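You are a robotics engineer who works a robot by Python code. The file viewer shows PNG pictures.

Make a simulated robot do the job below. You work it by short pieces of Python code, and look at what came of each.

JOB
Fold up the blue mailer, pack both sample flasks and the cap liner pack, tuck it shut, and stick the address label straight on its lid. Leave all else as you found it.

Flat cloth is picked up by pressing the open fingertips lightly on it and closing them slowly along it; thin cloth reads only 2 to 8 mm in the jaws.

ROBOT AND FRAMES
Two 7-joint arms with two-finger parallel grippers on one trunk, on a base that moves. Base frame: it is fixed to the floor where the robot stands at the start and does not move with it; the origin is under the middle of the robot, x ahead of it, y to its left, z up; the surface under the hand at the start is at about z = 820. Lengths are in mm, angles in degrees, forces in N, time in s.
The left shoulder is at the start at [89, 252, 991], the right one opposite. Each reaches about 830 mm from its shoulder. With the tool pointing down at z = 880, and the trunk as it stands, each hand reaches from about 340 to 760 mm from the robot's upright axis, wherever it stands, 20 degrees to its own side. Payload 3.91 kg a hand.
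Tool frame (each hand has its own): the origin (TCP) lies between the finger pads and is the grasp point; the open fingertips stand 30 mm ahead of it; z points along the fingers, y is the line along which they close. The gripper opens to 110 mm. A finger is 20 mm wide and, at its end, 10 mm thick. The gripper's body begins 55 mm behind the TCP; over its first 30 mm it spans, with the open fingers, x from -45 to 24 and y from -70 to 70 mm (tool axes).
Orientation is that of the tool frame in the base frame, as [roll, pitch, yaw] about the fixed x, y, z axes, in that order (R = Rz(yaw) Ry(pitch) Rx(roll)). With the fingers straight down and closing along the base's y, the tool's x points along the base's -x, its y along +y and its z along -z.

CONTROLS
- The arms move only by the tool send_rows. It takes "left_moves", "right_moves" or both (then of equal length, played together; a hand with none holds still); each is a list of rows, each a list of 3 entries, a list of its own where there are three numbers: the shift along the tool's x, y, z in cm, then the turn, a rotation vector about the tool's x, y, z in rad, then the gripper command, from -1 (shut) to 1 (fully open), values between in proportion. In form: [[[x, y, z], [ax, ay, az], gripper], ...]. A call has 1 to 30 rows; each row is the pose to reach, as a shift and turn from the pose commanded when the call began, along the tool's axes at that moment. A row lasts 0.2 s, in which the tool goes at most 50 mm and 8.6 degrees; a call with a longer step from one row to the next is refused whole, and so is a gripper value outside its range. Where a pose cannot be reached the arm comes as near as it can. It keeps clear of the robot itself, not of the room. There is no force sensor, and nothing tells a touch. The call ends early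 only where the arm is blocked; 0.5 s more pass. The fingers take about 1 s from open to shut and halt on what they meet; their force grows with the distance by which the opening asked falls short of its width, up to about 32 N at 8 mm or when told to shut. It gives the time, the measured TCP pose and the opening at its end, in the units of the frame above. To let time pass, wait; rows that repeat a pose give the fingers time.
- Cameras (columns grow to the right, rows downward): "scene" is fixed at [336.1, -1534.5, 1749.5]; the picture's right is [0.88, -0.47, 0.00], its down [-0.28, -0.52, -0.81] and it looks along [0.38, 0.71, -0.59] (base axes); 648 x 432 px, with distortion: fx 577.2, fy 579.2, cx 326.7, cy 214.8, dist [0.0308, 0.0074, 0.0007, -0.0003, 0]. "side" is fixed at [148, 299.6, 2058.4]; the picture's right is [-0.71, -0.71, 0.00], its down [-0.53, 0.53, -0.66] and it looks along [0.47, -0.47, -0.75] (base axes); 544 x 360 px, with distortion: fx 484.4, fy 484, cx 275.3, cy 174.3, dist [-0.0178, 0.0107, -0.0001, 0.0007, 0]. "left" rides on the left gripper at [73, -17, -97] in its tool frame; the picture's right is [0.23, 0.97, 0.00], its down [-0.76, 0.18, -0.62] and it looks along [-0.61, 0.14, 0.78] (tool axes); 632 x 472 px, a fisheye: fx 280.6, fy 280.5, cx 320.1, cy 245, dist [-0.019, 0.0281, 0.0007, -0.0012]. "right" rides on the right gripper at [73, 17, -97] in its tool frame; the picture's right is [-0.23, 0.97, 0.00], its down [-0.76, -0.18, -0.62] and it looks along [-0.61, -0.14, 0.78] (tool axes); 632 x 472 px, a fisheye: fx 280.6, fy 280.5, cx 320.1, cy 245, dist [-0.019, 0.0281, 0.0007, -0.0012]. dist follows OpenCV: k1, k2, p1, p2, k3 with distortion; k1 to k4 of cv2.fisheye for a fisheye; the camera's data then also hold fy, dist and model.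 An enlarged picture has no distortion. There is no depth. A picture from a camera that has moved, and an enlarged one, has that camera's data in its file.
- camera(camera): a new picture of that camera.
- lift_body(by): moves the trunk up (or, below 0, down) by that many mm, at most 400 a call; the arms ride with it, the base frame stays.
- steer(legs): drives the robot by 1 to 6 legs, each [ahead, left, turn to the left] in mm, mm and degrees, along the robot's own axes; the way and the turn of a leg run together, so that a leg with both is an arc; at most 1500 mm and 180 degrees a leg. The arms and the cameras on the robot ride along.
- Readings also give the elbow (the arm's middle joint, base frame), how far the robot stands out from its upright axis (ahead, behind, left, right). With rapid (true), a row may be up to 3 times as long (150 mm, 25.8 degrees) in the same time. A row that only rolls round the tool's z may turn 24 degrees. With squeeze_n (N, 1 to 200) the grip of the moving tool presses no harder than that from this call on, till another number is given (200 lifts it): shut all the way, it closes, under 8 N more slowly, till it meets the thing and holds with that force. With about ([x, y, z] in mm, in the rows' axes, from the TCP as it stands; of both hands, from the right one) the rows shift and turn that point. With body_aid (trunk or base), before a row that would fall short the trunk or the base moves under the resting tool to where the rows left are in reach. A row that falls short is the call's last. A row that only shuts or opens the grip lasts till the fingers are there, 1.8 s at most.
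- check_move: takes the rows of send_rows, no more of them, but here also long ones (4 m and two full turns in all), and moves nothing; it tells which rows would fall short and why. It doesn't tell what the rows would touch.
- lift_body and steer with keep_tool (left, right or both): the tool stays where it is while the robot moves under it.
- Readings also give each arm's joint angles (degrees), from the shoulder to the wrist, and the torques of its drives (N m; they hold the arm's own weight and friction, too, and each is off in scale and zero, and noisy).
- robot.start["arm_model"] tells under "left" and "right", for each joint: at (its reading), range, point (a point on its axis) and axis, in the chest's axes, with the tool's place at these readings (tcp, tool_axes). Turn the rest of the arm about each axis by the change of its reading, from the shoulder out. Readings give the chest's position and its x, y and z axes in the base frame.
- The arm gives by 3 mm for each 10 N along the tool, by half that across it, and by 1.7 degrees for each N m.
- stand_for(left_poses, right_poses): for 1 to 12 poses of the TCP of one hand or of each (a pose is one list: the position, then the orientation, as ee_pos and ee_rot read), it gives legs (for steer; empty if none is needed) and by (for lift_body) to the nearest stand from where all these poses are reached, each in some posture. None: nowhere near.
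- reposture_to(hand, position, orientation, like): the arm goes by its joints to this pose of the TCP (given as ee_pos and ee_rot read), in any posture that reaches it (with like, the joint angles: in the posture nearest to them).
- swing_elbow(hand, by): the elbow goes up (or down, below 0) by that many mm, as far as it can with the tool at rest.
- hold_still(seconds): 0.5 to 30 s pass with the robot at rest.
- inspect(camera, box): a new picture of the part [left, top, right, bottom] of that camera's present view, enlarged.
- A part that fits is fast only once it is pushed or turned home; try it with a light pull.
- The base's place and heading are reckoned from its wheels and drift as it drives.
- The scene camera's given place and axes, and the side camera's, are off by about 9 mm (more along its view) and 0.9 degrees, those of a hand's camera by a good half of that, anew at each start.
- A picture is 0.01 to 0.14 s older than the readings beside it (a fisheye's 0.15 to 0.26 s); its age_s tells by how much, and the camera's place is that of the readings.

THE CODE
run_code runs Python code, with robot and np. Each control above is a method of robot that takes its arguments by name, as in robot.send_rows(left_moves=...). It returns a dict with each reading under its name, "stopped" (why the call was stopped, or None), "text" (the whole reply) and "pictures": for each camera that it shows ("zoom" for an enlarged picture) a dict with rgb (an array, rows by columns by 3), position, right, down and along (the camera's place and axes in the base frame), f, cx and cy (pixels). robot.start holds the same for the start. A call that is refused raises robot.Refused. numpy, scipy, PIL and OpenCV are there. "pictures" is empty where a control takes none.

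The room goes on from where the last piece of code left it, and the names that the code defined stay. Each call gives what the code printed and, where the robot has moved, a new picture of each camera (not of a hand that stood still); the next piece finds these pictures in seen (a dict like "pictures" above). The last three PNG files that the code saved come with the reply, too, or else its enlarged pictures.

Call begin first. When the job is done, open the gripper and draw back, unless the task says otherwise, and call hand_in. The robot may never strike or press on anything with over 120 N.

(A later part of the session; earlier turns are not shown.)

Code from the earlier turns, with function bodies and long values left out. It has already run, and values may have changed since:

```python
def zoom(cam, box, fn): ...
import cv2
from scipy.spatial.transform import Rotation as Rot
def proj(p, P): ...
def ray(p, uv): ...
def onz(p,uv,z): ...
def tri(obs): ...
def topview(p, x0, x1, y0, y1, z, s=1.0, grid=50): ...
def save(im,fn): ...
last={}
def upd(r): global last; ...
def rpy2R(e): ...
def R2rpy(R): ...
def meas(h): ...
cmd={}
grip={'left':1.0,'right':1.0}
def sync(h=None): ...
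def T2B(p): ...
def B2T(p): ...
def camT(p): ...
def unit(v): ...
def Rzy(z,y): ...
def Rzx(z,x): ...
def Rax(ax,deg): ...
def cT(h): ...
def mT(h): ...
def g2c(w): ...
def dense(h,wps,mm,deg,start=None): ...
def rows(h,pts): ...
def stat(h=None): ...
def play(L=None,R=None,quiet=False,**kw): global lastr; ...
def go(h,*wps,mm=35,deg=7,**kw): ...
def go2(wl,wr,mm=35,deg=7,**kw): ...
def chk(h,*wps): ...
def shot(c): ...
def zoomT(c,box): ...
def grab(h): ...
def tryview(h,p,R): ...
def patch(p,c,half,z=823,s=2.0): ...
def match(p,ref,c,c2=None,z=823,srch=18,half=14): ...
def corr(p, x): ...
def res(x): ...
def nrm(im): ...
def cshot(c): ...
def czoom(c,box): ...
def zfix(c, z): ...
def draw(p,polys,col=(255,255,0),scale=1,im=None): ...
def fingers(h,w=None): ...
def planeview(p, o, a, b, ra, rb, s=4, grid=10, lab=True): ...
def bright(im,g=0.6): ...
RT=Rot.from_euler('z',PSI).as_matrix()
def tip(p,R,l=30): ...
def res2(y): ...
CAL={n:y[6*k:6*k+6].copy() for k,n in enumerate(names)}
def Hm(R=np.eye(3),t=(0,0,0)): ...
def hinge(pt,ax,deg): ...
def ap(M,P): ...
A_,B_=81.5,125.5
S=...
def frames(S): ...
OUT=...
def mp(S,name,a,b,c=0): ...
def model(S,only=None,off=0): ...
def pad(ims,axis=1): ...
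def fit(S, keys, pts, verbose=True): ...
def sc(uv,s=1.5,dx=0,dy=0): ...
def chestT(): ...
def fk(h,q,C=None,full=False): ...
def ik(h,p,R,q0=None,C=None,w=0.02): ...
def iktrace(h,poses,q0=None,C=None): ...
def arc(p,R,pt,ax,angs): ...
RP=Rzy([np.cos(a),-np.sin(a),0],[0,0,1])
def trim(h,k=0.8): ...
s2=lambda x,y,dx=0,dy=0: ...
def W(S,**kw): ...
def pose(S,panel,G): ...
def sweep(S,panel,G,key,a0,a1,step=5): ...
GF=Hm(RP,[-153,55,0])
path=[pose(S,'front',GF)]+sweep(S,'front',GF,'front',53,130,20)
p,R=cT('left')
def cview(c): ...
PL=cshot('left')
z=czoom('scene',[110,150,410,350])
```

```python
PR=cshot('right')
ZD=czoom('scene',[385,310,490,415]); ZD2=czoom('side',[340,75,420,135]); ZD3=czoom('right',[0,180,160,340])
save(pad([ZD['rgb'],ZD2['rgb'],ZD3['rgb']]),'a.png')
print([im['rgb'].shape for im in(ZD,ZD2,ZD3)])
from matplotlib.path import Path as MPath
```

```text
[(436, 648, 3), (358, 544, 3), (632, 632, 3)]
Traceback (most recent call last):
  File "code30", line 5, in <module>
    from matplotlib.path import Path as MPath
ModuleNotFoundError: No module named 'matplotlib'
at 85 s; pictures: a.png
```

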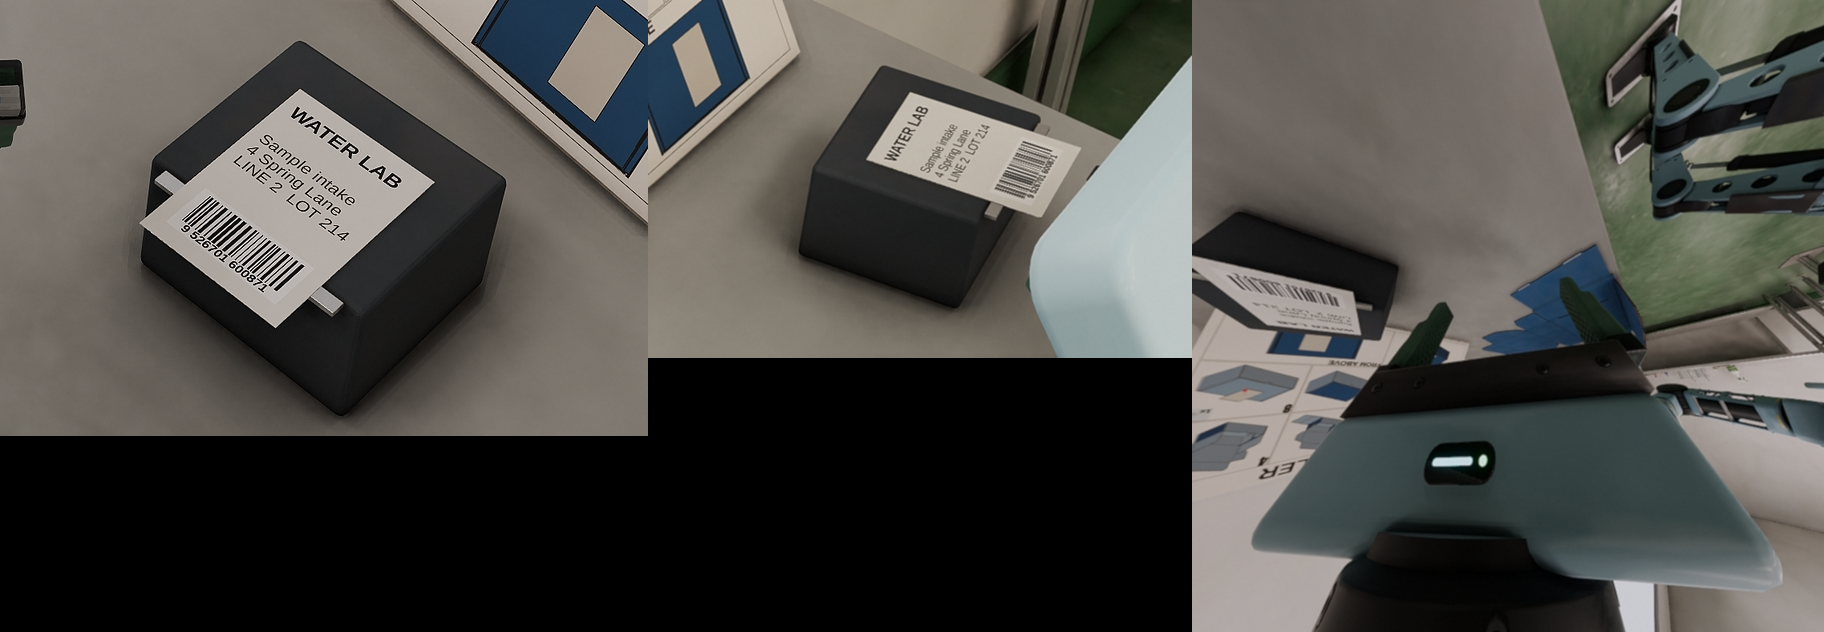

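```python
LAB=[]
for a,b in [((300,89),(867,160)),((434,182),(909,92)),((276,328),(1081,145)),((139,222),(1042,217))]:
    X,e=tri([(ZD,a),(ZD2,(b[0]-648,b[1]))]); LAB.append(X); print(X,e)
LAB=np.array(LAB); print(np.linalg.norm(LAB[1]-LAB[0]),np.linalg.norm(LAB[2]-LAB[1]))
print(onz(ZD,(342,416),820),onz(ZD,(141,262),820),onz(ZD,(484,283),820),onz(ZD2,(799-648,252),820),onz(ZD2,(958-648,307),820))
for a,b in [((300,40),(812,166)),((507,177),(882,65))]: print(tri([(ZD,a),(ZD2,(b[0]-648,b[1]))]))
zc=czoom('scene',[390,140,620,385]); zc2=czoom('side',[260,10,370,140])
for a,b in [((295,15),(136,148)),((585,191),(330,11)),((189,212),(222,355))]: print('card',tri([(zc,a),(zc2,b)]))
def boxpts(x,y,z,d=6):
    g=[np.linspace(a,b,max(2,int(np.ceil((b-a)/d))+1)) for a,b in(x,y,z)]
    G=np.stack(np.meshgrid(*g,indexing='ij'),-1); m=np.zeros(G.shape[:3],bool)
    m[[0,-1]]=True; m[:,[0,-1]]=True; m[:,:,[0,-1]]=True; return G[m]
def cylpts(a,b,r0,r1,n=14,d=12):
    a=np.asarray(a,float);b=np.asarray(b,float);ax=unit(b-a); e1=unit(np.cross(ax,[.3,.5,.8])); e2=np.cross(ax,e1)
    t=np.linspace(0,1,max(2,int(np.linalg.norm(b-a)/d)+1))[:,None,None]; th=np.linspace(0,2*np.pi,n,endpoint=False)[None,:,None]
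    return (a+(b-a)*t+(r0+(r1-r0)*t)*(np.cos(th)*e1+np.sin(th)*e2)).reshape(-1,3)
def handparts(h,w):
    sy=-17 if h=='left' else 17
    f=[]
    for s in(1,-1):
        P=np.vstack([boxpts((-10,10),(w/2,w/2+10),(0,30),5),boxpts((-10,10),(w/2,w/2+14),(-52,0),5)]); P[:,1]*=s; f.append(P)
    return {'fingers':np.vstack(f),'body':np.vstack([boxpts((-18,18),(-64,64),(-70,-50),8),boxpts((-24,24),(-70,70),(-100,-66),8),boxpts((-46,-20),(-22,22),(-105,-55),8),cylpts([0,0,-100],[0,0,-160],40,40)]),
            'cam':np.vstack([boxpts((58,98),(sy-20,sy+20),(-125,-88),8),cylpts([30,0,-115],[73,sy,-110],10,10)])}
def armparts(h,q):
    p,R,pts=fk(h,q,None,True); e,wr=pts[3],pts[5]; d=unit(e-wr); ax=unit(np.cross(d,R[:,2]))
    return {'wrist':cylpts(wr-ax*48,wr+ax*48,42,42),'forearm':np.vstack([cylpts(wr+d*40,wr+d*75,45,68),cylpts(wr+d*75,wr+d*170,68,55),cylpts(wr+d*170,e,42,42),cylpts(e-ax*45,e+ax*45,55,55)])}
def polydist(Q,poly):
    poly=np.asarray(poly,float); a=poly; b=np.roll(poly,-1,0); ab=b-a
    d=Q[:,None,:2]-a[None]; t=np.clip((d*ab).sum(-1)/(ab*ab).sum(-1),0,1); e=np.linalg.norm(d-t[...,None]*ab,axis=-1).min(1)
    y=Q[:,1:2];xq=Q[:,0:1]; c=((a[:,1]>y)!=(b[:,1]>y))&(xq<ab[:,0]*(y-a[:,1])/np.where(ab[:,1]==0,1e-9,ab[:,1])+a[:,0])
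    e[c.sum(1)%2==1]=0; return np.hypot(e,Q[:,2])-1.5
def boxdist(P,lo,hi):
    d=np.maximum(np.array(lo)-P,P-np.array(hi)); return np.linalg.norm(np.maximum(d,0),axis=1)+np.minimum(d.max(1),0)
ENV={'table':([-190,-720,780],[520,640,820]),'disp':([20,-590,820],[175,-435,895]),'card':([250,-630,820],[400,-190,1120])}
def clear(h,p,R,w,St=None,q=None,lim=15,other=None):
    parts={k:v@R.T+p for k,v in handparts(h,w).items()}
    if q is not None: parts.update(armparts(h,q))
    out=[]; M=frames(St) if St is not None else {}
    for k,P in parts.items():
        for n,(lo,hi) in ENV.items():
            d=boxdist(P,lo,hi).min()
            if d<lim: out.append(f'{k}/{n}:{d:.0f}')
        for n in M:
            Q=(P-M[n][:3,3])@M[n][:3,:3]
            if np.abs(Q[:,2]).min()>lim+2: continue
            d=polydist(Q,OUT[n]).min()
            if d<lim: out.append(f'{k}/{n}:{d:.0f}')
        if other is not None:
            d=other.query(P)[0].min()
            if d<lim+15: out.append(f'{k}/OTHER:{d:.0f}')
    return ' '.join(out)
from scipy.spatial import cKDTree
def cloud(h,p=None,R=None,w=None,q=None):
    if p is None: p,R=mT(h); w=last[h+'_grip_width']; q=last[h+'_joint angles']
    if q is None: q=ik(h,p,R)[0]
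    return cKDTree(np.vstack([v@R.T+p for v in handparts(h,w).values()]+list(armparts(h,q).values())))
def plan(h,steps,q=None,lim=15,other=None):
    # steps: (p,R,w,S)
    for p,R,w,St in steps:
        p=np.asarray(p,float); q,e=ik(h,p,R,q)
        print(np.round(p).astype(int),'q',np.round(q).astype(int),('e %.0f'%e if e>1 else ''),clear(h,p,R,w,St,q,lim,other))
    return q
z=czoom('scene',[60,60,420,420]); im=np.ascontiguousarray(z['rgb']).copy()
for h in('left','right'):
    for uv in proj(z,cloud(h).data): 
        if 0<=uv[0]<im.shape[1] and 0<=uv[1]<im.shape[0]: im[int(uv[1]),int(uv[0])]=(255,255,0)
save(cv2.resize(im,None,fx=2,fy=2),'a.png')
```

```text
[ 113.2 -469.1  899.5] [1.4, 1.4]
[ 127.2 -543.2  899.8] [0.9, 0.9]
[  15.1 -564.4  901.1] [0.7, 0.7]
[   1.  -489.3  900.7] [1.4, 1.4]
75.46816196687327 114.05442286381187
[  57.3 -575.2  820. ] [  35.  -460.5  820. ] [ 162.9 -557.9  820. ] [ 138.2 -450.7  820. ] [  31.8 -470.4  820. ]
(array([ 136.8, -444.2,  897.2]), [0.4, 0.4])
(array([ 156.8, -558.5,  898.4]), [1.7, 1.7])
card (array([ 395.6, -199.3, 1088.9]), [0.9, 0.9])
card (array([ 393.5, -617.2, 1090.1]), [0.9, 0.9])
card (array([ 250.1, -199. ,  824.1]), [0.5, 0.5])
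at 85 s; pictures: a.png
```

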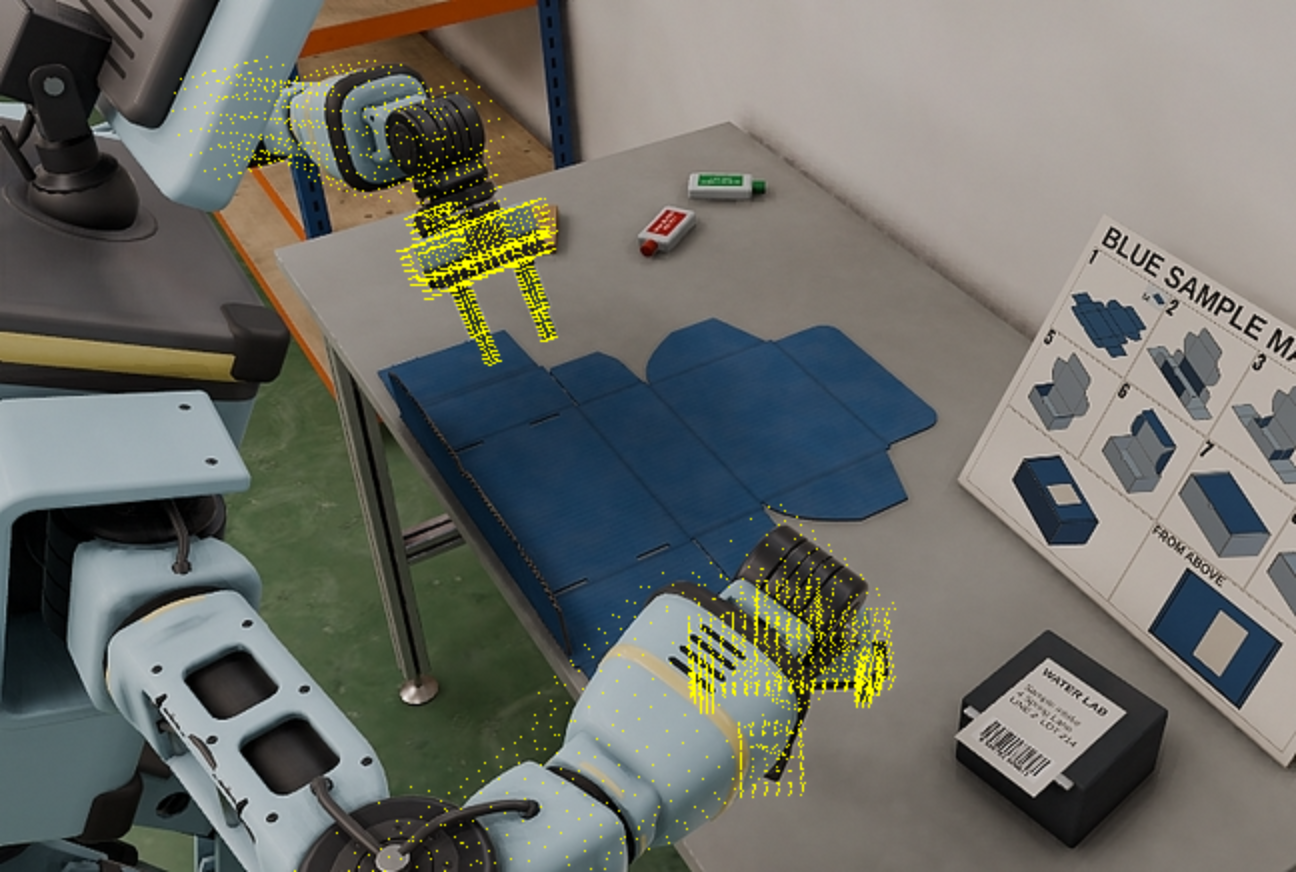

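```python
def dots(z,P,col=(255,255,0)):
    im=np.ascontiguousarray(z['rgb']).copy()
    for uv in proj(z,P):
        if 0<=uv[0]<im.shape[1] and 0<=uv[1]<im.shape[0]: im[int(uv[1]),int(uv[0])]=col
    return im
z=czoom('scene',[270,260,400,380]); p,R=mT('right'); hp_=handparts('right',110)
a=pad([bright(z['rgb']),dots(z,hp_['cam']@R.T+p)])
z=czoom('side',[270,160,370,260]); p,R=mT('left'); hp_=handparts('left',50)
b=pad([bright(z['rgb']),dots(z,hp_['cam']@R.T+p)])
save(pad([a,b],0),'a.png')
print(cshot('right')['position'],mT('right'))
```

```text
[-166.5 -483.3  988.2] (array([ -92.2, -401.3,  931.1]), array([[-0.5, -0.9,  0.2],
       [-0.8,  0.5,  0.4],
       [-0.4,  0. , -0.9]]))
at 85 s; pictures: a.png
```

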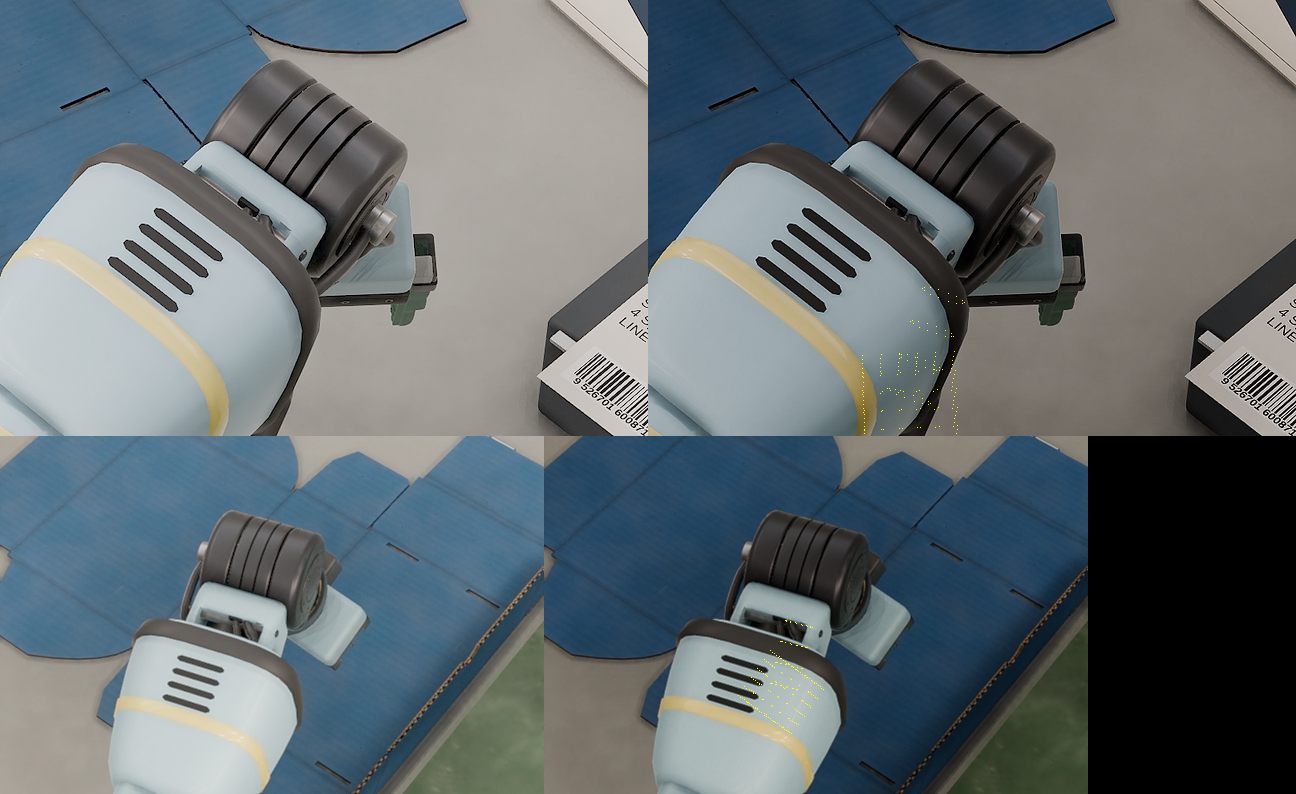

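```python
ENV['disp']=([0,-580,820],[168,-440,902])
S['front']=86
p,R=pose(S,'front',GF)
go('left',(p-R[:,2]*80,R,50),(p,R),mm=25); trim('left'); go('left',(p,R),(None,None,0))
S1=W(S,z=921.5,pitch=10,roll=-6,u=-105)
plan('left',[(*pose(S1,'front',GF),3,None)])
go('left',pose(S1,'front',GF),mm=10,deg=2); robot.hold_still(seconds=1)
Z1=czoom('scene',[110,120,410,350]); PR=cshot('right')
save(pad([draw(Z1,model(S1)),draw(PR,model(S1))]),'a.png')
```

```text
left p [-187.3   55.7  892.2] err [-0.8  0.7 -0.6] rerr [-0.1  0.  -0.1] w 50.3 q [ 93  39 -79 134  68 -70   2] elb [-214.  456. 1014.]
left p [-184.1   56.5  892.8] err [ 2.4  1.5 -0. ] rerr [-0.1  0.   0.3] w 2.9 q [ 93  39 -79 134  68 -70   2] elb [-214.  456. 1014.]
[-179   62 1001] q [101  41 -65 131  96 -73   0]  
left p [-178.4   61.4 1001.6] err [ 0.5 -0.8  0.9] rerr [0.1 0.1 0.2] w 2.6 q [102  41 -66 131  96 -72   0] elb [-204.  464. 1059.]
at 92 s; pictures: scene, left, side, a.png
```

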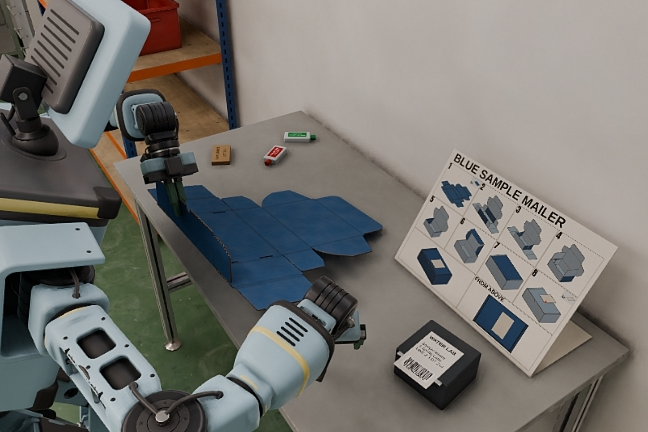

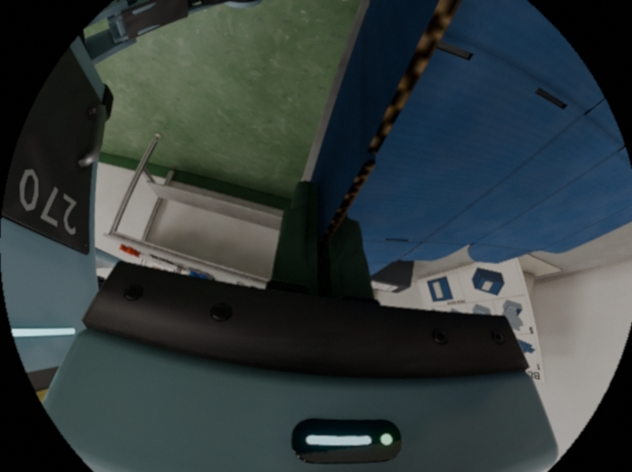

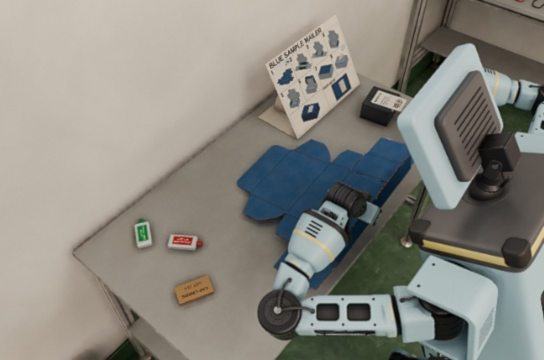

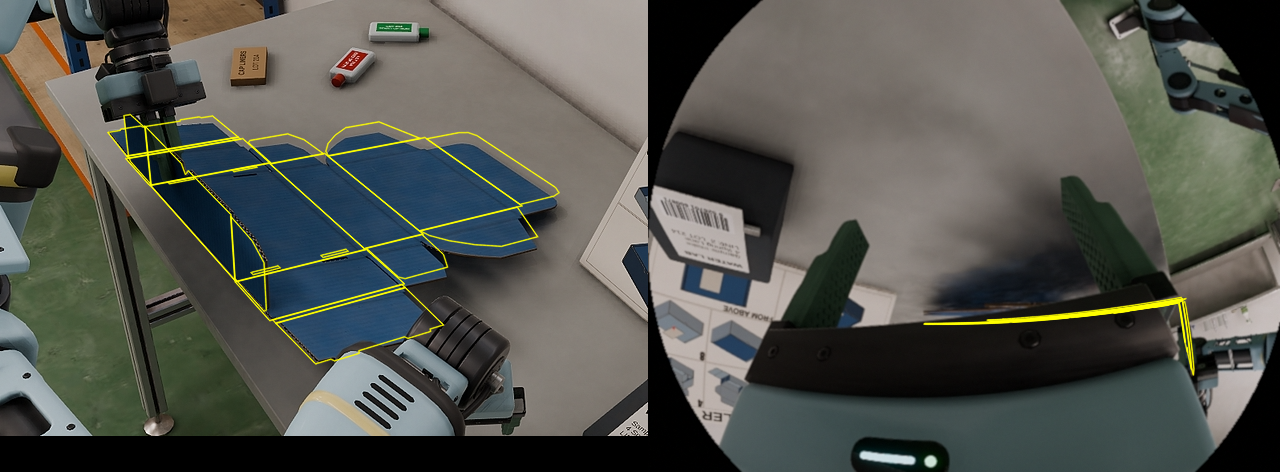

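```python
Z1=czoom('scene',[170,170,400,320]); Z2=czoom('side',[225,125,425,255]); PL=cshot('left')
up=lambda p,g=0.7,s=2: cv2.resize(bright(p['rgb'],g),None,fx=s,fy=s,interpolation=cv2.INTER_CUBIC)
save(up(Z1),'a.png'); save(up(Z2),'b.png')
```

```text
at 92 s; pictures: a.png, b.png
```

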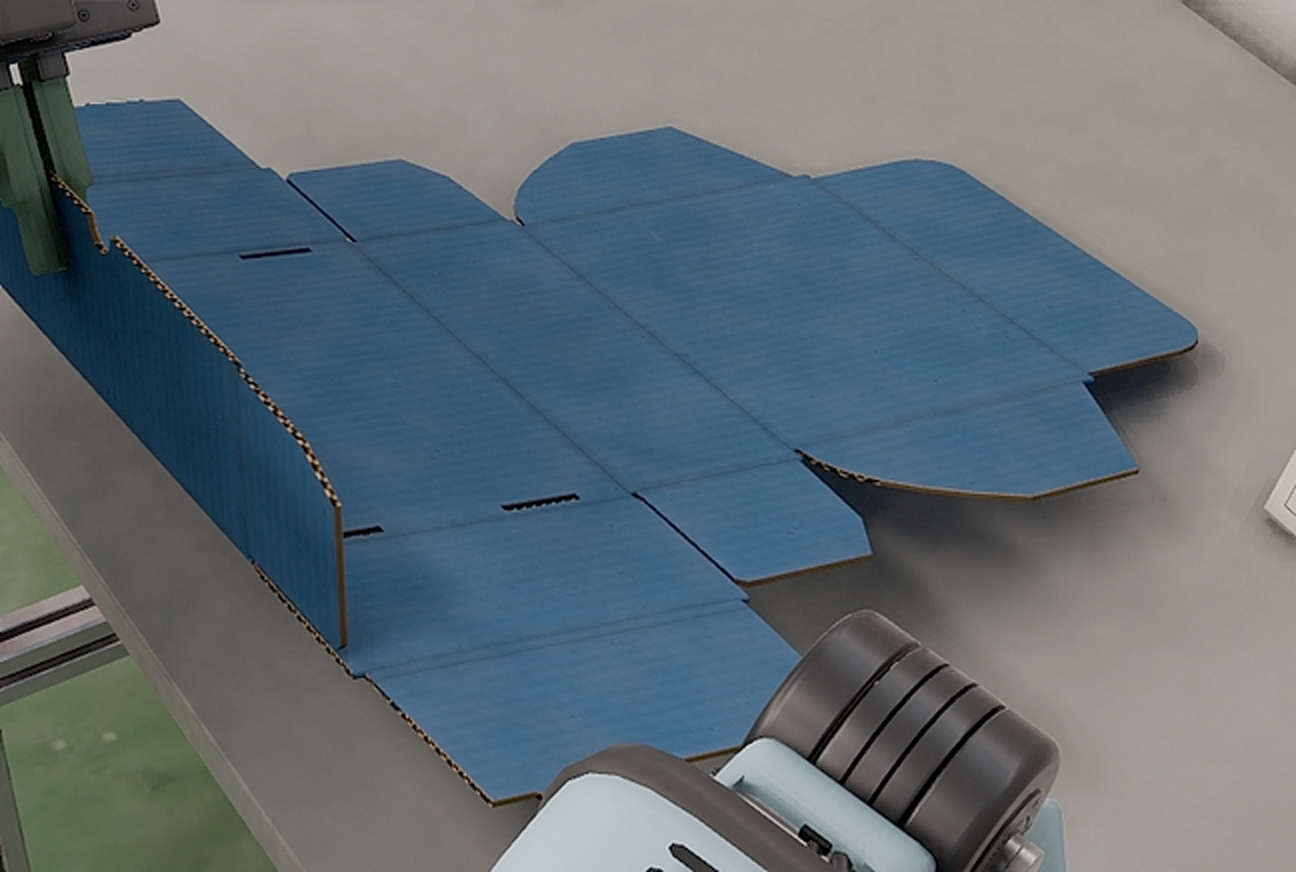

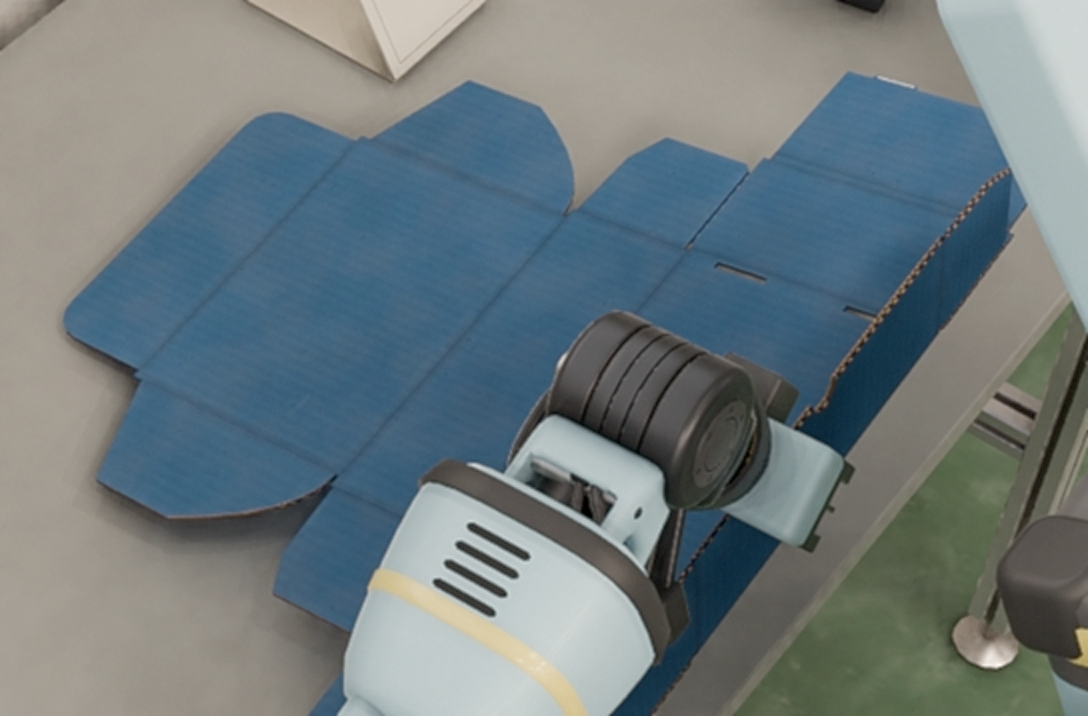

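```python
pts=[(Z1,s2(179,99),'r2l',(76,296,1.5)),(Z1,s2(541,501),'base',(43.5,-120,1.5)),(Z1,s2(276,253),'base',(43.5,120,1.5)),(Z1,s2(1139,470),'wr',(290,-188,1.5)),(Z1,s2(1032,495),'wr',(234,-188,1.5)),(Z1,s2(668,126),'wl',(290,188,1.5)),
(Z1,s2(871,553),'br',(147,-200,1.5)),(Z1,s2(401,159),'bl',(147,200,1.5)),(Z1,s2(492,803),'r2r',(-76,-296,1.5)),(Z1,s2(339,505),'fr',(-147,-200,0)),(Z1,s2(117,238),'front',(-164.5,-10,0)),(Z1,s2(1092,378),'lid',(323,-114.5,1.5)),
(Z2,s2(468,80),'wr',(290,-188,1.5)),(Z2,s2(97,480),'wl',(290,188,1.5)),(Z2,s2(667,137),'br',(147,-200,1.5)),(Z2,s2(274,593),'bl',(147,200,1.5)),(Z2,s2(849,71),'r2r',(76,-296,1.5)),(Z2,s2(741,272),'base',(43.5,-120,1.5)),(Z2,s2(1007,172),'fr',(-147,-200,0))]
fit(S1,['u','v','z','yaw','pitch','roll','front','back','lid','sr','sl'],pts)
print(mp(S1,'br',147,-200),mp(S1,'br',89,-200),mp(S1,'tuck',393,105), mp(S1,'front',-153,55),mT('left')[0])
def GE(beta,s,t,camup):
    b=np.radians(beta); z=[-np.sin(b),np.cos(b),0]
    return Hm(Rzy(z,[0,0,1 if camup else -1]),[A_+s,-123-t,0])
for beta,cu in[(15,True),(15,False),(30,False)]:
    G=GE(beta,50,62,cu); print(beta,cu,G[:3,0].round(1))
    St=[S1,W(S1,back=30),W(S1,back=60),W(S,back=60),W(S,back=90),W(S,back=128)]
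    plan('right',[(*pose(s,'br',G),3,s) for s in St],lim=10)
```

```text
{'u': -105.4, 'v': -1.7, 'z': 915.7, 'yaw': -0.4, 'pitch': 14.5, 'roll': -6.3, 'front': 83.0, 'back': 1.7, 'lid': 1.9, 'sr': 0.0, 'sl': 0.1} res [-0.  -0.   0.1  1.3 -0.8  0.2 -0.9 -0.7 -0.6  0.5  0.4  0.8  1.   0.5 -0.2  0.  -1.7  0.2  0.2  0.8 -1.  -0.8 -0.4 -0.1  0.5 -0.4  0.1 -0.3 -1.  -1.  -2.
 -0.3 -1.9 -0.8 -1.2 -0.6 -0.9 -2.7]
[  41.5 -201.3  902. ] [ -15.1 -201.1  914.9] [276.6 101.8 822.5] [-176.2   61.3 1000.7] [-178.4   61.4 1001.6]
15 True [-1.  -0.3  0. ]
[  26 -186  904] q [ 87  35 -66  50 154 -93   2]  fingers/br:-0 cam/r2r:2 forearm/disp:2
[  25 -184  928] q [ 89  38 -63  58 147 -89 -18]  fingers/br:-0 cam/r2r:-1
[  12 -182  950] q [ 87  44 -57  73 139 -82 -38]  fingers/br:-0 cam/r2r:-1
[   7 -185  865] q [ 76  41 -54  68 138 -79 -63]  fingers/br:-0 body/table:5 cam/table:-19 cam/r2r:-1
[ -18 -185  872] q [ 67  48 -46  84 133 -67 -86]  fingers/br:-0 cam/table:-20 cam/r2r:-0
[ -49 -185  861] q [  50   50  -34   96  129  -56 -122]  fingers/br:-0 body/table:-7 body/r2r:-1 cam/table:-20 cam/r2r:-1
15 False [1.  0.3 0. ]
[  26 -186  904] q [  79   30  -41   50  135  -99 -170]  fingers/br:-0 forearm/disp:4
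[  25 -184  928] q [  69   13    3   67   95 -114 -171] e 25 fingers/br:-0 forearm/r2r:-1
[  12 -182  950] q [  65   12    6   88   90 -114 -171] e 77 fingers/br:-0 forearm/r2r:-1
[   7 -185  865] q [ 115   41 -128   68   13   71  -95]  fingers/br:-0 body/table:5
[ -18 -185  872] q [ 114   51 -121   84    7   55 -122]  fingers/br:-0
[ -49 -185  861] q [ 102   61 -109   96    5   42 -162]  fingers/br:-0 body/table:-7 body/r2r:-1
30 False [0.9 0.5 0. ]
[  26 -186  904] q [  84   22  -39   37  131 -114 -171] e 16 fingers/br:-0 body/table:8 forearm/r2r:0
[  25 -184  928] q [  75   20  -14   61  107 -114 -171] e 44 fingers/br:-0 forearm/r2r:0
[  12 -182  950] q [  71   19   -7   84   95 -114 -171] e 84 fingers/br:-0 forearm/r2r:1
[   7 -185  865] q [ 124   35 -139   67    9   72  -91]  fingers/br:-0
[ -18 -185  872] q [ 128   49 -134   90    0   45 -113]  fingers/br:-0
[ -49 -185  861] q [ 111   65 -115  108   -5   22 -151]  fingers/br:-0 body/table:7 body/r2r:4
at 92 s; pictures: none, as the robot has not moved
```

```python
GL=np.linalg.inv(frames(S1)['front'])@Hm(*cT('left')[::-1]); print(GL.round(2))
def setpose(S,panel,M):
    # base pose so that the panel has frame M
    B=M@np.linalg.inv(np.linalg.inv(frames(S)['base'])@frames(S)[panel]); e=Rot.from_matrix(B[:3,:3]).as_euler('ZYX',degrees=True)
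    return W(S,u=B[0,3],v=B[1,3],z=B[2,3],yaw=e[0],pitch=e[1],roll=e[2])
S2=W(S1,roll=-15,z=925,u=-115,pitch=13.5,v=10)
print(mp(S2,'tuck',393,105),mp(S2,'wl',290,188),mp(S2,'r2l',76,296))
G=GE(33,56,60,False)
St=[S2,W(S2,back=30),W(S2,back=60),W(S,back=60,z=850,roll=-4),W(S,back=75),W(S,back=90),W(S,back=110),W(S,back=128)]
p,R=pose(S2,'br',G)
q=plan('right',[(p-R[:,2]*65,R,50,S2)],q=[84,30,-60,40,-45,100,5],lim=12)
QPRE=q
plan('right',[(*pose(s,'br',G),3,s) for s in St],q=q,lim=12)
plan('left',[(*pose(S2,'front',GL),3,None)])
```

```text
[[   0.5   -0.     0.9 -152.7]
 [   0.9   -0.    -0.5   56. ]
 [   0.     1.     0.    -2.7]
 [   0.     0.     0.     1. ]]
[264.8 113.1 822.7] [159.  192.4 819.8] [-56.9 295.6 833. ]
[  66 -220  947] q [ 109   24 -110   24    0  114   -6] e 34 
[  29 -167  941] q [ 108   21 -110   29    0  114   -6] e 4 fingers/br:-0 forearm/r2r:-0
[  28 -161  967] q [ 116   25 -109   42  -13  105  -27]  fingers/br:-0
[  12 -155  991] q [ 124   36 -106   67  -26   86  -42]  fingers/br:-0
[  10 -179  911] q [ 113   43 -102   71  -28   74  -63]  fingers/br:-0
[  -4 -183  876] q [ 108   49 -100   80  -31   62  -78]  fingers/br:-0
[ -18 -183  878] q [106  56 -98  92 -36  50 -85]  fingers/br:-0
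[ -38 -183  874] q [102  63 -95 104 -42  34 -99]  fingers/br:-0
[ -53 -183  866] q [  91   67  -89  111  -42   22 -118]  fingers/br:-0 body/r2r:12
[-192   83  999] q [ 96  50 -63 137  95 -63  -3]
at 92 s; pictures: none, as the robot has not moved
```

```python
S2=W(S1,roll=-12,z=922,u=-105,pitch=14,v=25,yaw=-20)
print(mp(S2,'tuck',393,105),mp(S2,'wl',290,188),mp(S2,'r2l',76,296),mp(S2,'r2r',-76,-296))
St=[S2,W(S2,back=30),W(S2,back=60),W(S,back=60,z=850,roll=-4,yaw=-6),W(S,back=75),W(S,back=90),W(S,back=110),W(S,back=128)]
p,R=pose(S2,'br',G)
q=plan('right',[(p-R[:,2]*65,R,50,S2)],q=[100,30,-100,50,0,100,-5],lim=15)
QPRE=q
plan('right',[(*pose(s,'br',G),3,s) for s in St],q=q,lim=15)
plan('left',[(*pose(S2,'front',GL),3,None)]); chk('left',pose(S2,'front',GL))
plan('right',[(*mT('right'),110,S2)],lim=40)
```

```text
[288.   -5.  821.8] [216.2 106.1 823.8] [ 49.4 277.  844.2] [-259.3 -226.9 1000.1]
[ -15 -254  931] q [ 104   50 -100   63   -2   91   -6]  wrist/disp:-17
[ -32 -192  927] q [ 104   50 -100   75   -2   79   -6]  fingers/br:-0 cam/wr:14
[ -31 -186  954] q [111  53 -99  83 -17  73 -17]  fingers/br:-0 cam/wr:14
[ -43 -177  978] q [118  58 -97  97 -35  62 -24]  fingers/br:-0 cam/wr:14
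[ -10 -190  911] q [108  51 -93  82 -35  68 -55]  fingers/br:-0 cam/wr:14
[  -4 -183  876] q [102  50 -90  80 -37  64 -74]  fingers/br:-0 cam/wr:14
[ -18 -183  878] q [100  56 -89  92 -42  52 -81]  fingers/br:-0 cam/wr:14
[ -38 -183  874] q [ 94  63 -86 104 -48  37 -94]  fingers/br:-0 cam/wr:14
[ -53 -183  866] q [  84   67  -81  111  -49   24 -113]  fingers/br:-0 body/table:15 body/r2r:12 cam/wr:14
[-153  116 1000] q [ 95  46 -59 120 112 -79 -35]  
left every row is in reach
[ -92 -402  931] q [ 99  86 -74 110 104 -68 -40]  fingers/disp:34
at 92 s; pictures: scene, side
```

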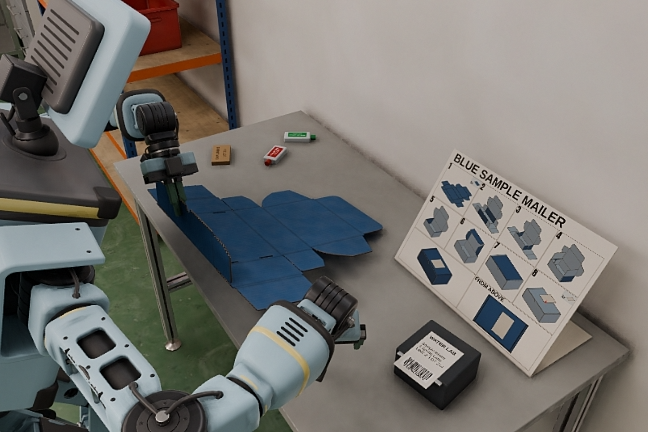

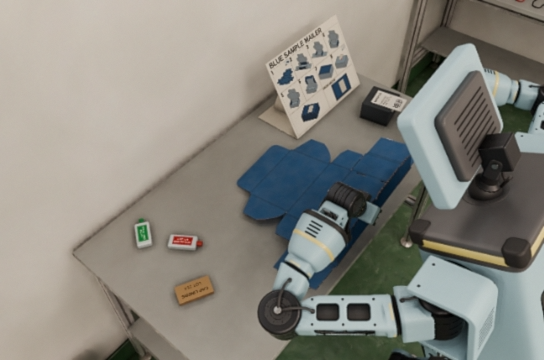

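```python
def repost(h,p,R,like):
    r=upd(robot.reposture_to(hand=h,position=[float(a) for a in T2B(p)],orientation=[float(a) for a in R2rpy(RT@R)],like=[float(a) for a in like]))
    cmd[h]=(T2B(p),RT@R); stat(h)
    if r['stopped']: sync(h)
S2=W(S1,roll=-12,z=935,u=-105,pitch=15.7,v=85,yaw=-20)
print(mp(S2,'tuck',393,105),mp(S2,'wl',290,188),mp(S2,'r2l',76,296),mp(S2,'r2r',-76,-296))
p,R=pose(S2,'br',G)
ph=np.array([-70,-300,1090.])
q=plan('right',[(ph,R,50,S2),(p-R[:,2]*70+[0,0,60],R,50,S2),(p-R[:,2]*65,R,50,S2),(p,R,50,S2)],q=[120,50,-100,70,0,90,-5],lim=25)
qh,_=ik('right',ph,R,[120,50,-100,70,0,90,-5])
plan('left',[(*pose(S2,'front',GL),3,None)]); chk('left',pose(S2,'front',GL))
go('right',([-110,-420,1090],None,50))
```

```text
[285.   56.1 823.6] [213.4 167.1 828.7] [ 47.2 337.8 855.5] [-257.1 -167.7 1014.8]
[ -70 -300 1090] q [ 124   68 -103   83    1   90   11]  
[ -13 -199  998] q [ 113   51 -103   75    2   81    1]  
[ -15 -195  938] q [ 107   48 -104   71    1   82   -5]  wrist/disp:16
[ -32 -132  936] q [ 107   46 -104   80    2   71   -5]  fingers/br:23 cam/wr:14
[-151  175 1015] q [ 94  54 -55 119 119 -85 -41]  
left every row is in reach
right p [-109.7 -419.7 1091. ] err [0.3 0.3 1. ] rerr [ 0.  0. -0.] w 49.8 q [111  85 -59 106 112 -94 -35] elb [-423. -563. 1134.]
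at 94 s; pictures: scene, right, side
```

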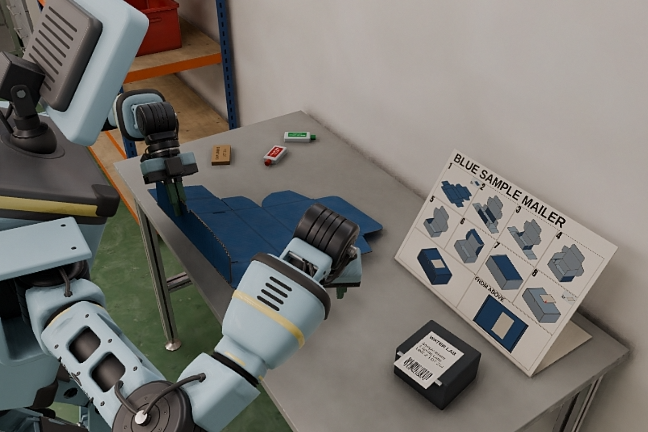

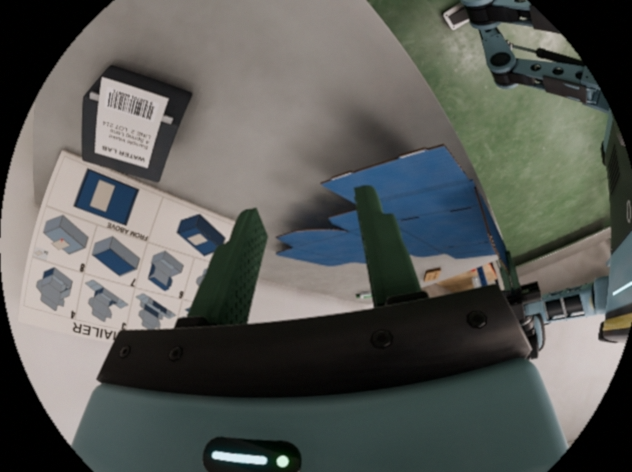

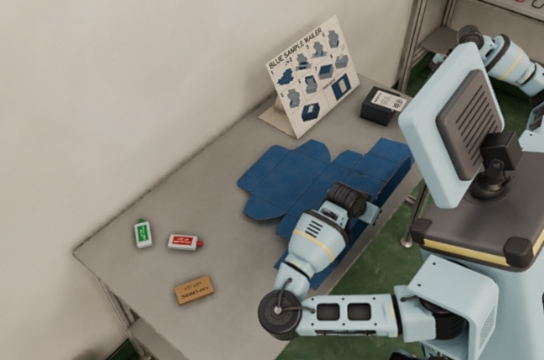

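```python
def jpath(h,q1,w,St,n=8,lim=40):
    q0=np.array(last[h+'_joint angles'])
    for t in np.linspace(0,1,n+1):
        q=q0+(np.array(q1)-q0)*t; p,R=fk(h,q); print(np.round(p),clear(h,p,R,w,St,q,lim))
go('left',pose(S2,'front',GL),mm=10,deg=2)
jpath('right',qh,50,S2)
repost('right',ph,R,qh)
```

```text
left p [-150.8  174.8 1016.5] err [-0.1 -0.6  1.3] rerr [ 0.2 -0.2  0.4] w 2.6 q [ 95  55 -56 119 119 -84 -41] elb [-266.  525. 1062.]
[-110. -421. 1090.] 
[ -19. -438. 1097.] 
[  52. -457. 1125.] 
[  95. -459. 1167.] 
[ 108. -434. 1205.] 
[  93. -387. 1221.] 
[  53. -335. 1204.] 
[  -5. -300. 1157.] 
[ -71. -302. 1097.] 
right p [ -70.5 -299.5 1090.1] err [-0.5  0.5  0.1] rerr [-0.3 -0.1 -0. ] w 49.8 q [ 126   67 -106   83    2   90   10] elb [-322. -532. 1138.]
at 102 s; pictures: scene, right, left, side
```

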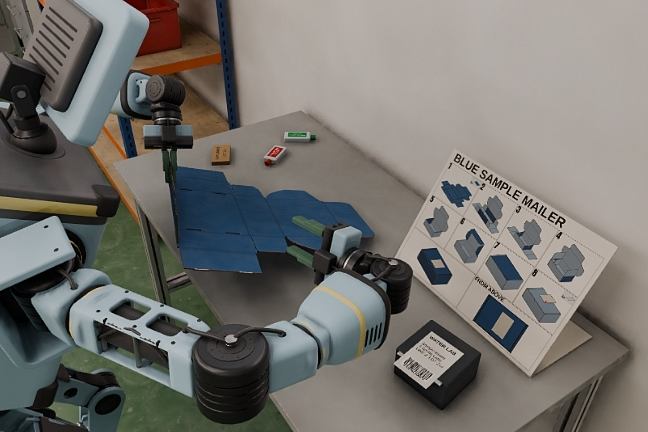

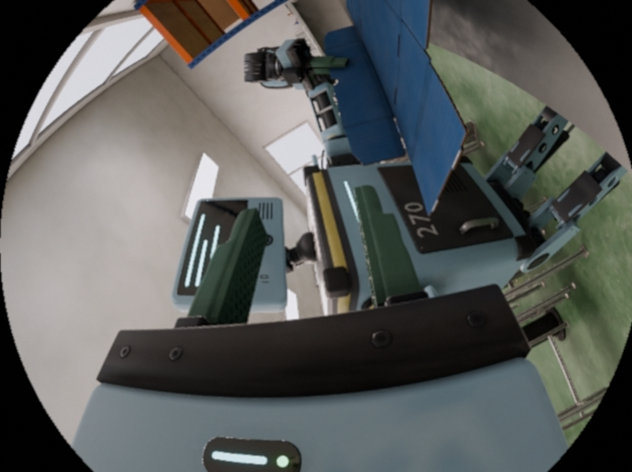

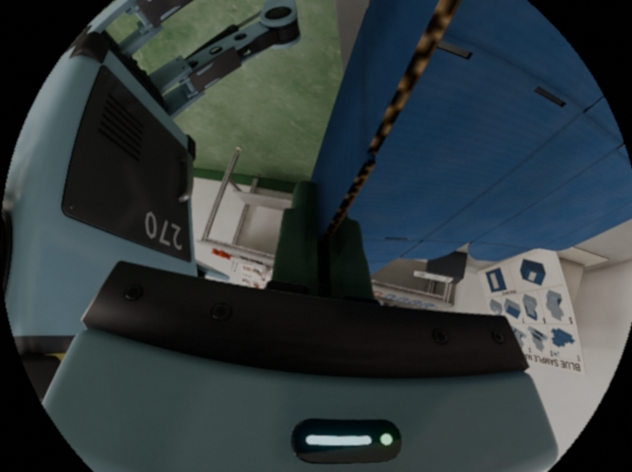

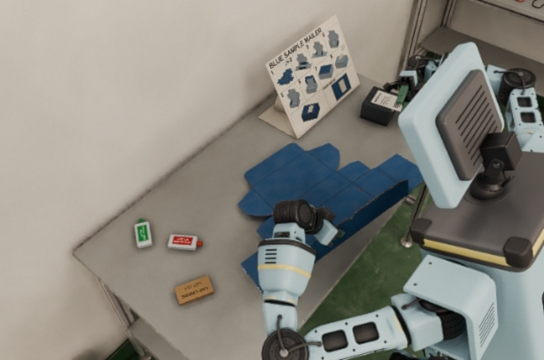

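```python
p,R=pose(S2,'br',G)
go('right',(p-R[:,2]*70+[0,0,60],R),(p-R[:,2]*62,R),mm=25)
print(clear('right',*mT('right'),50,S2,last['right_joint angles'],30))
Z1=czoom('scene',[170,150,420,350]); PR=cshot('right')
save(pad([draw(Z1,model(S2)),draw(PR,model(S2))]),'a.png')
```

```text
right p [ -15.8 -191.   939.1] err [-0.4  0.6  0.9] rerr [-0. -0. -0.] w 49.8 q [ 108   47 -107   70    3   81   -7] elb [-232. -457. 1075.]
fingers/br:26 wrist/disp:19
at 104 s; pictures: scene, right, side, a.png
```

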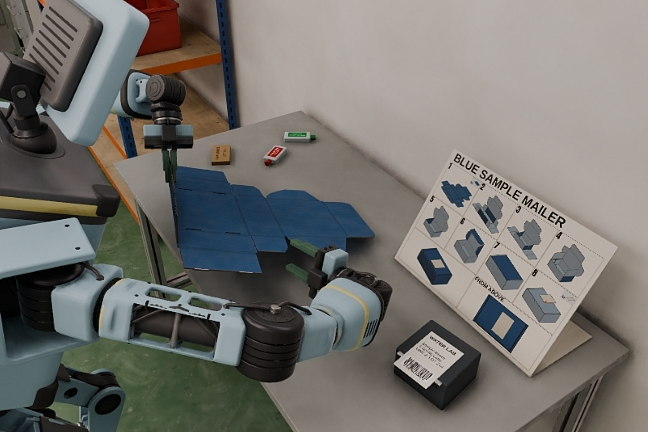

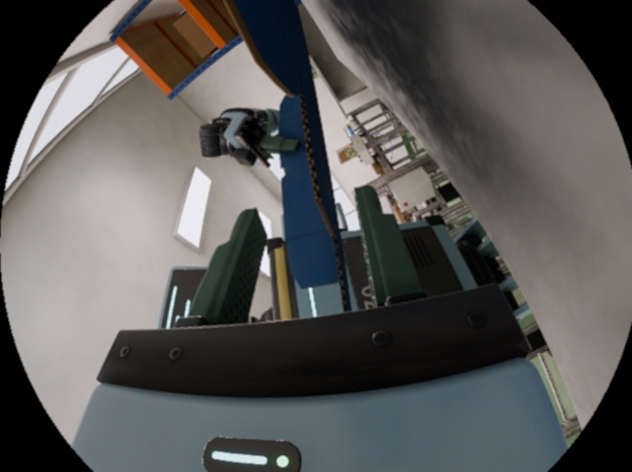

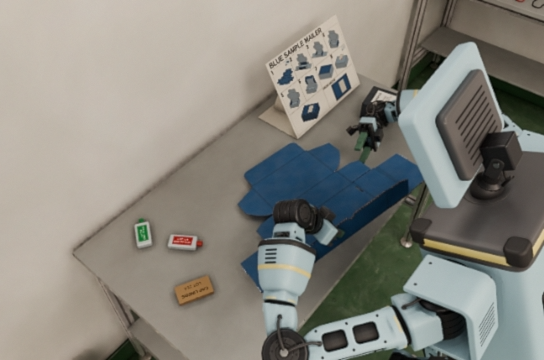

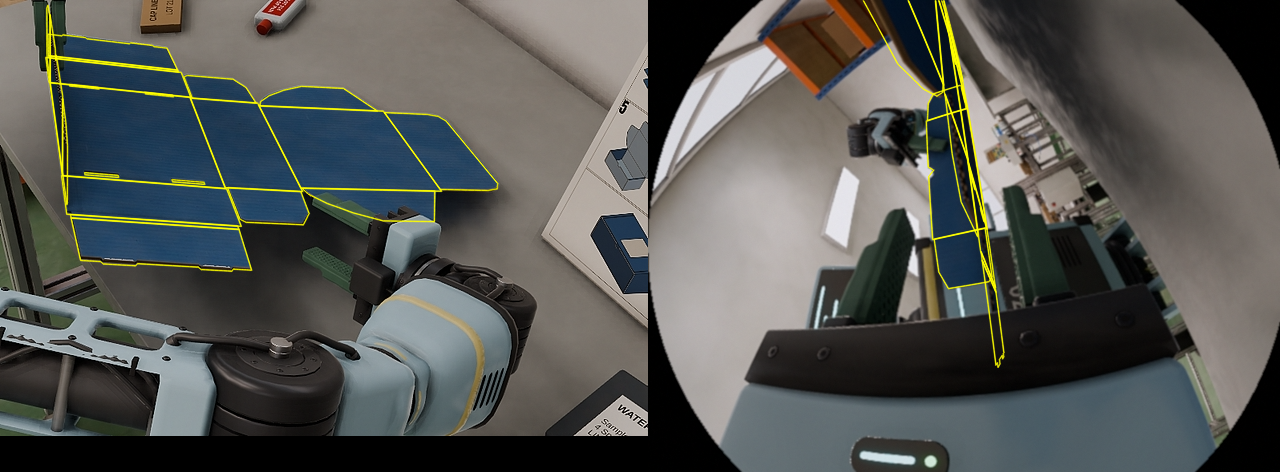

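```python
def lerpS(A,B,t): return {k:A[k]+(B[k]-A[k])*t for k in A}
def states(Ss,holds,mm=12,deg=4):
    # holds: {hand:(panel,G)}
    out={h:[] for h in holds}
    for A,B in zip(Ss[:-1],Ss[1:]):
        n=1
        for h,(pn,Gm) in holds.items():
            ps=[pose(lerpS(A,B,t),pn,Gm) for t in np.linspace(0,1,9)]
            d=max(np.linalg.norm(a[0]-b[0]) for a,b in zip(ps[:-1],ps[1:]))*8; an=max(np.degrees(Rot.from_matrix(a[1].T@b[1]).magnitude()) for a,b in zip(ps[:-1],ps[1:]))*8
            n=max(n,int(np.ceil(d/mm)),int(np.ceil(an/deg)))
        for h,(pn,Gm) in holds.items():
            out[h]+=[(*pose(lerpS(A,B,t),pn,Gm),grip[h]) for t in np.linspace(0,1,n+1)[1:]]
    return out
def run_states(Ss,holds,mm=12,deg=4,**kw):
    o=states(Ss,holds,mm,deg); return play(L=o.get('left'),R=o.get('right'),**kw)
p,R=pose(S2,'br',G)
go('right',(p,R),mm=15); go('right',(None,None,0))
S3=W(S2,back=60); S4=W(S,back=70,z=860,roll=-3,yaw=-5,v=20); S5=W(S,back=88)
run_states([S2,S3],{'right':('br',G)})
Z1=czoom('scene',[150,100,420,350]); save(draw(Z1,model(S3)),'a.png')
run_states([S3,S4,S5],{'right':('br',G),'left':('front',GL)})
Z1=czoom('scene',[150,100,420,350]); save(draw(Z1,model(S5)),'b.png')
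```

```text
right p [ -32.2 -131.8  935.3] err [-0.5  0.  -0.7] rerr [-0.1 -0.   0. ] w 49.8 q [ 108   45 -107   79    4   71   -7] elb [-226. -451. 1073.]
right p [ -32.1 -132.   935.3] err [-0.5 -0.2 -0.7] rerr [-0.1 -0.  -0.1] w 2.2 q [ 108   45 -107   79    4   71   -7] elb [-226. -451. 1073.]
right p [ -41.2 -117.2  989.2] err [0.8 0.5 1.5] rerr [ 0.5  0.4 -0.2] w 2.2 q [ 125   50 -107   98  -28   54  -24] elb [-241. -475. 1151.]
left p [-190.1   55.4  892.5] err [-1.  -0.5  0.1] rerr [-0.4 -0.2  0.2] w 2.6 q [ 89  39 -75 136  65 -73   1] elb [-225.  451.  998.]
right p [ -16.3 -184.7  878.1] err [ 0.3 -1.7  0.6] rerr [0.2 0.4 0.1] w 2.2 q [107  55 -98  90 -35  52 -84] elb [-266. -492. 1079.]
at 113 s; pictures: scene, right, left, side, a.png, b.png
```

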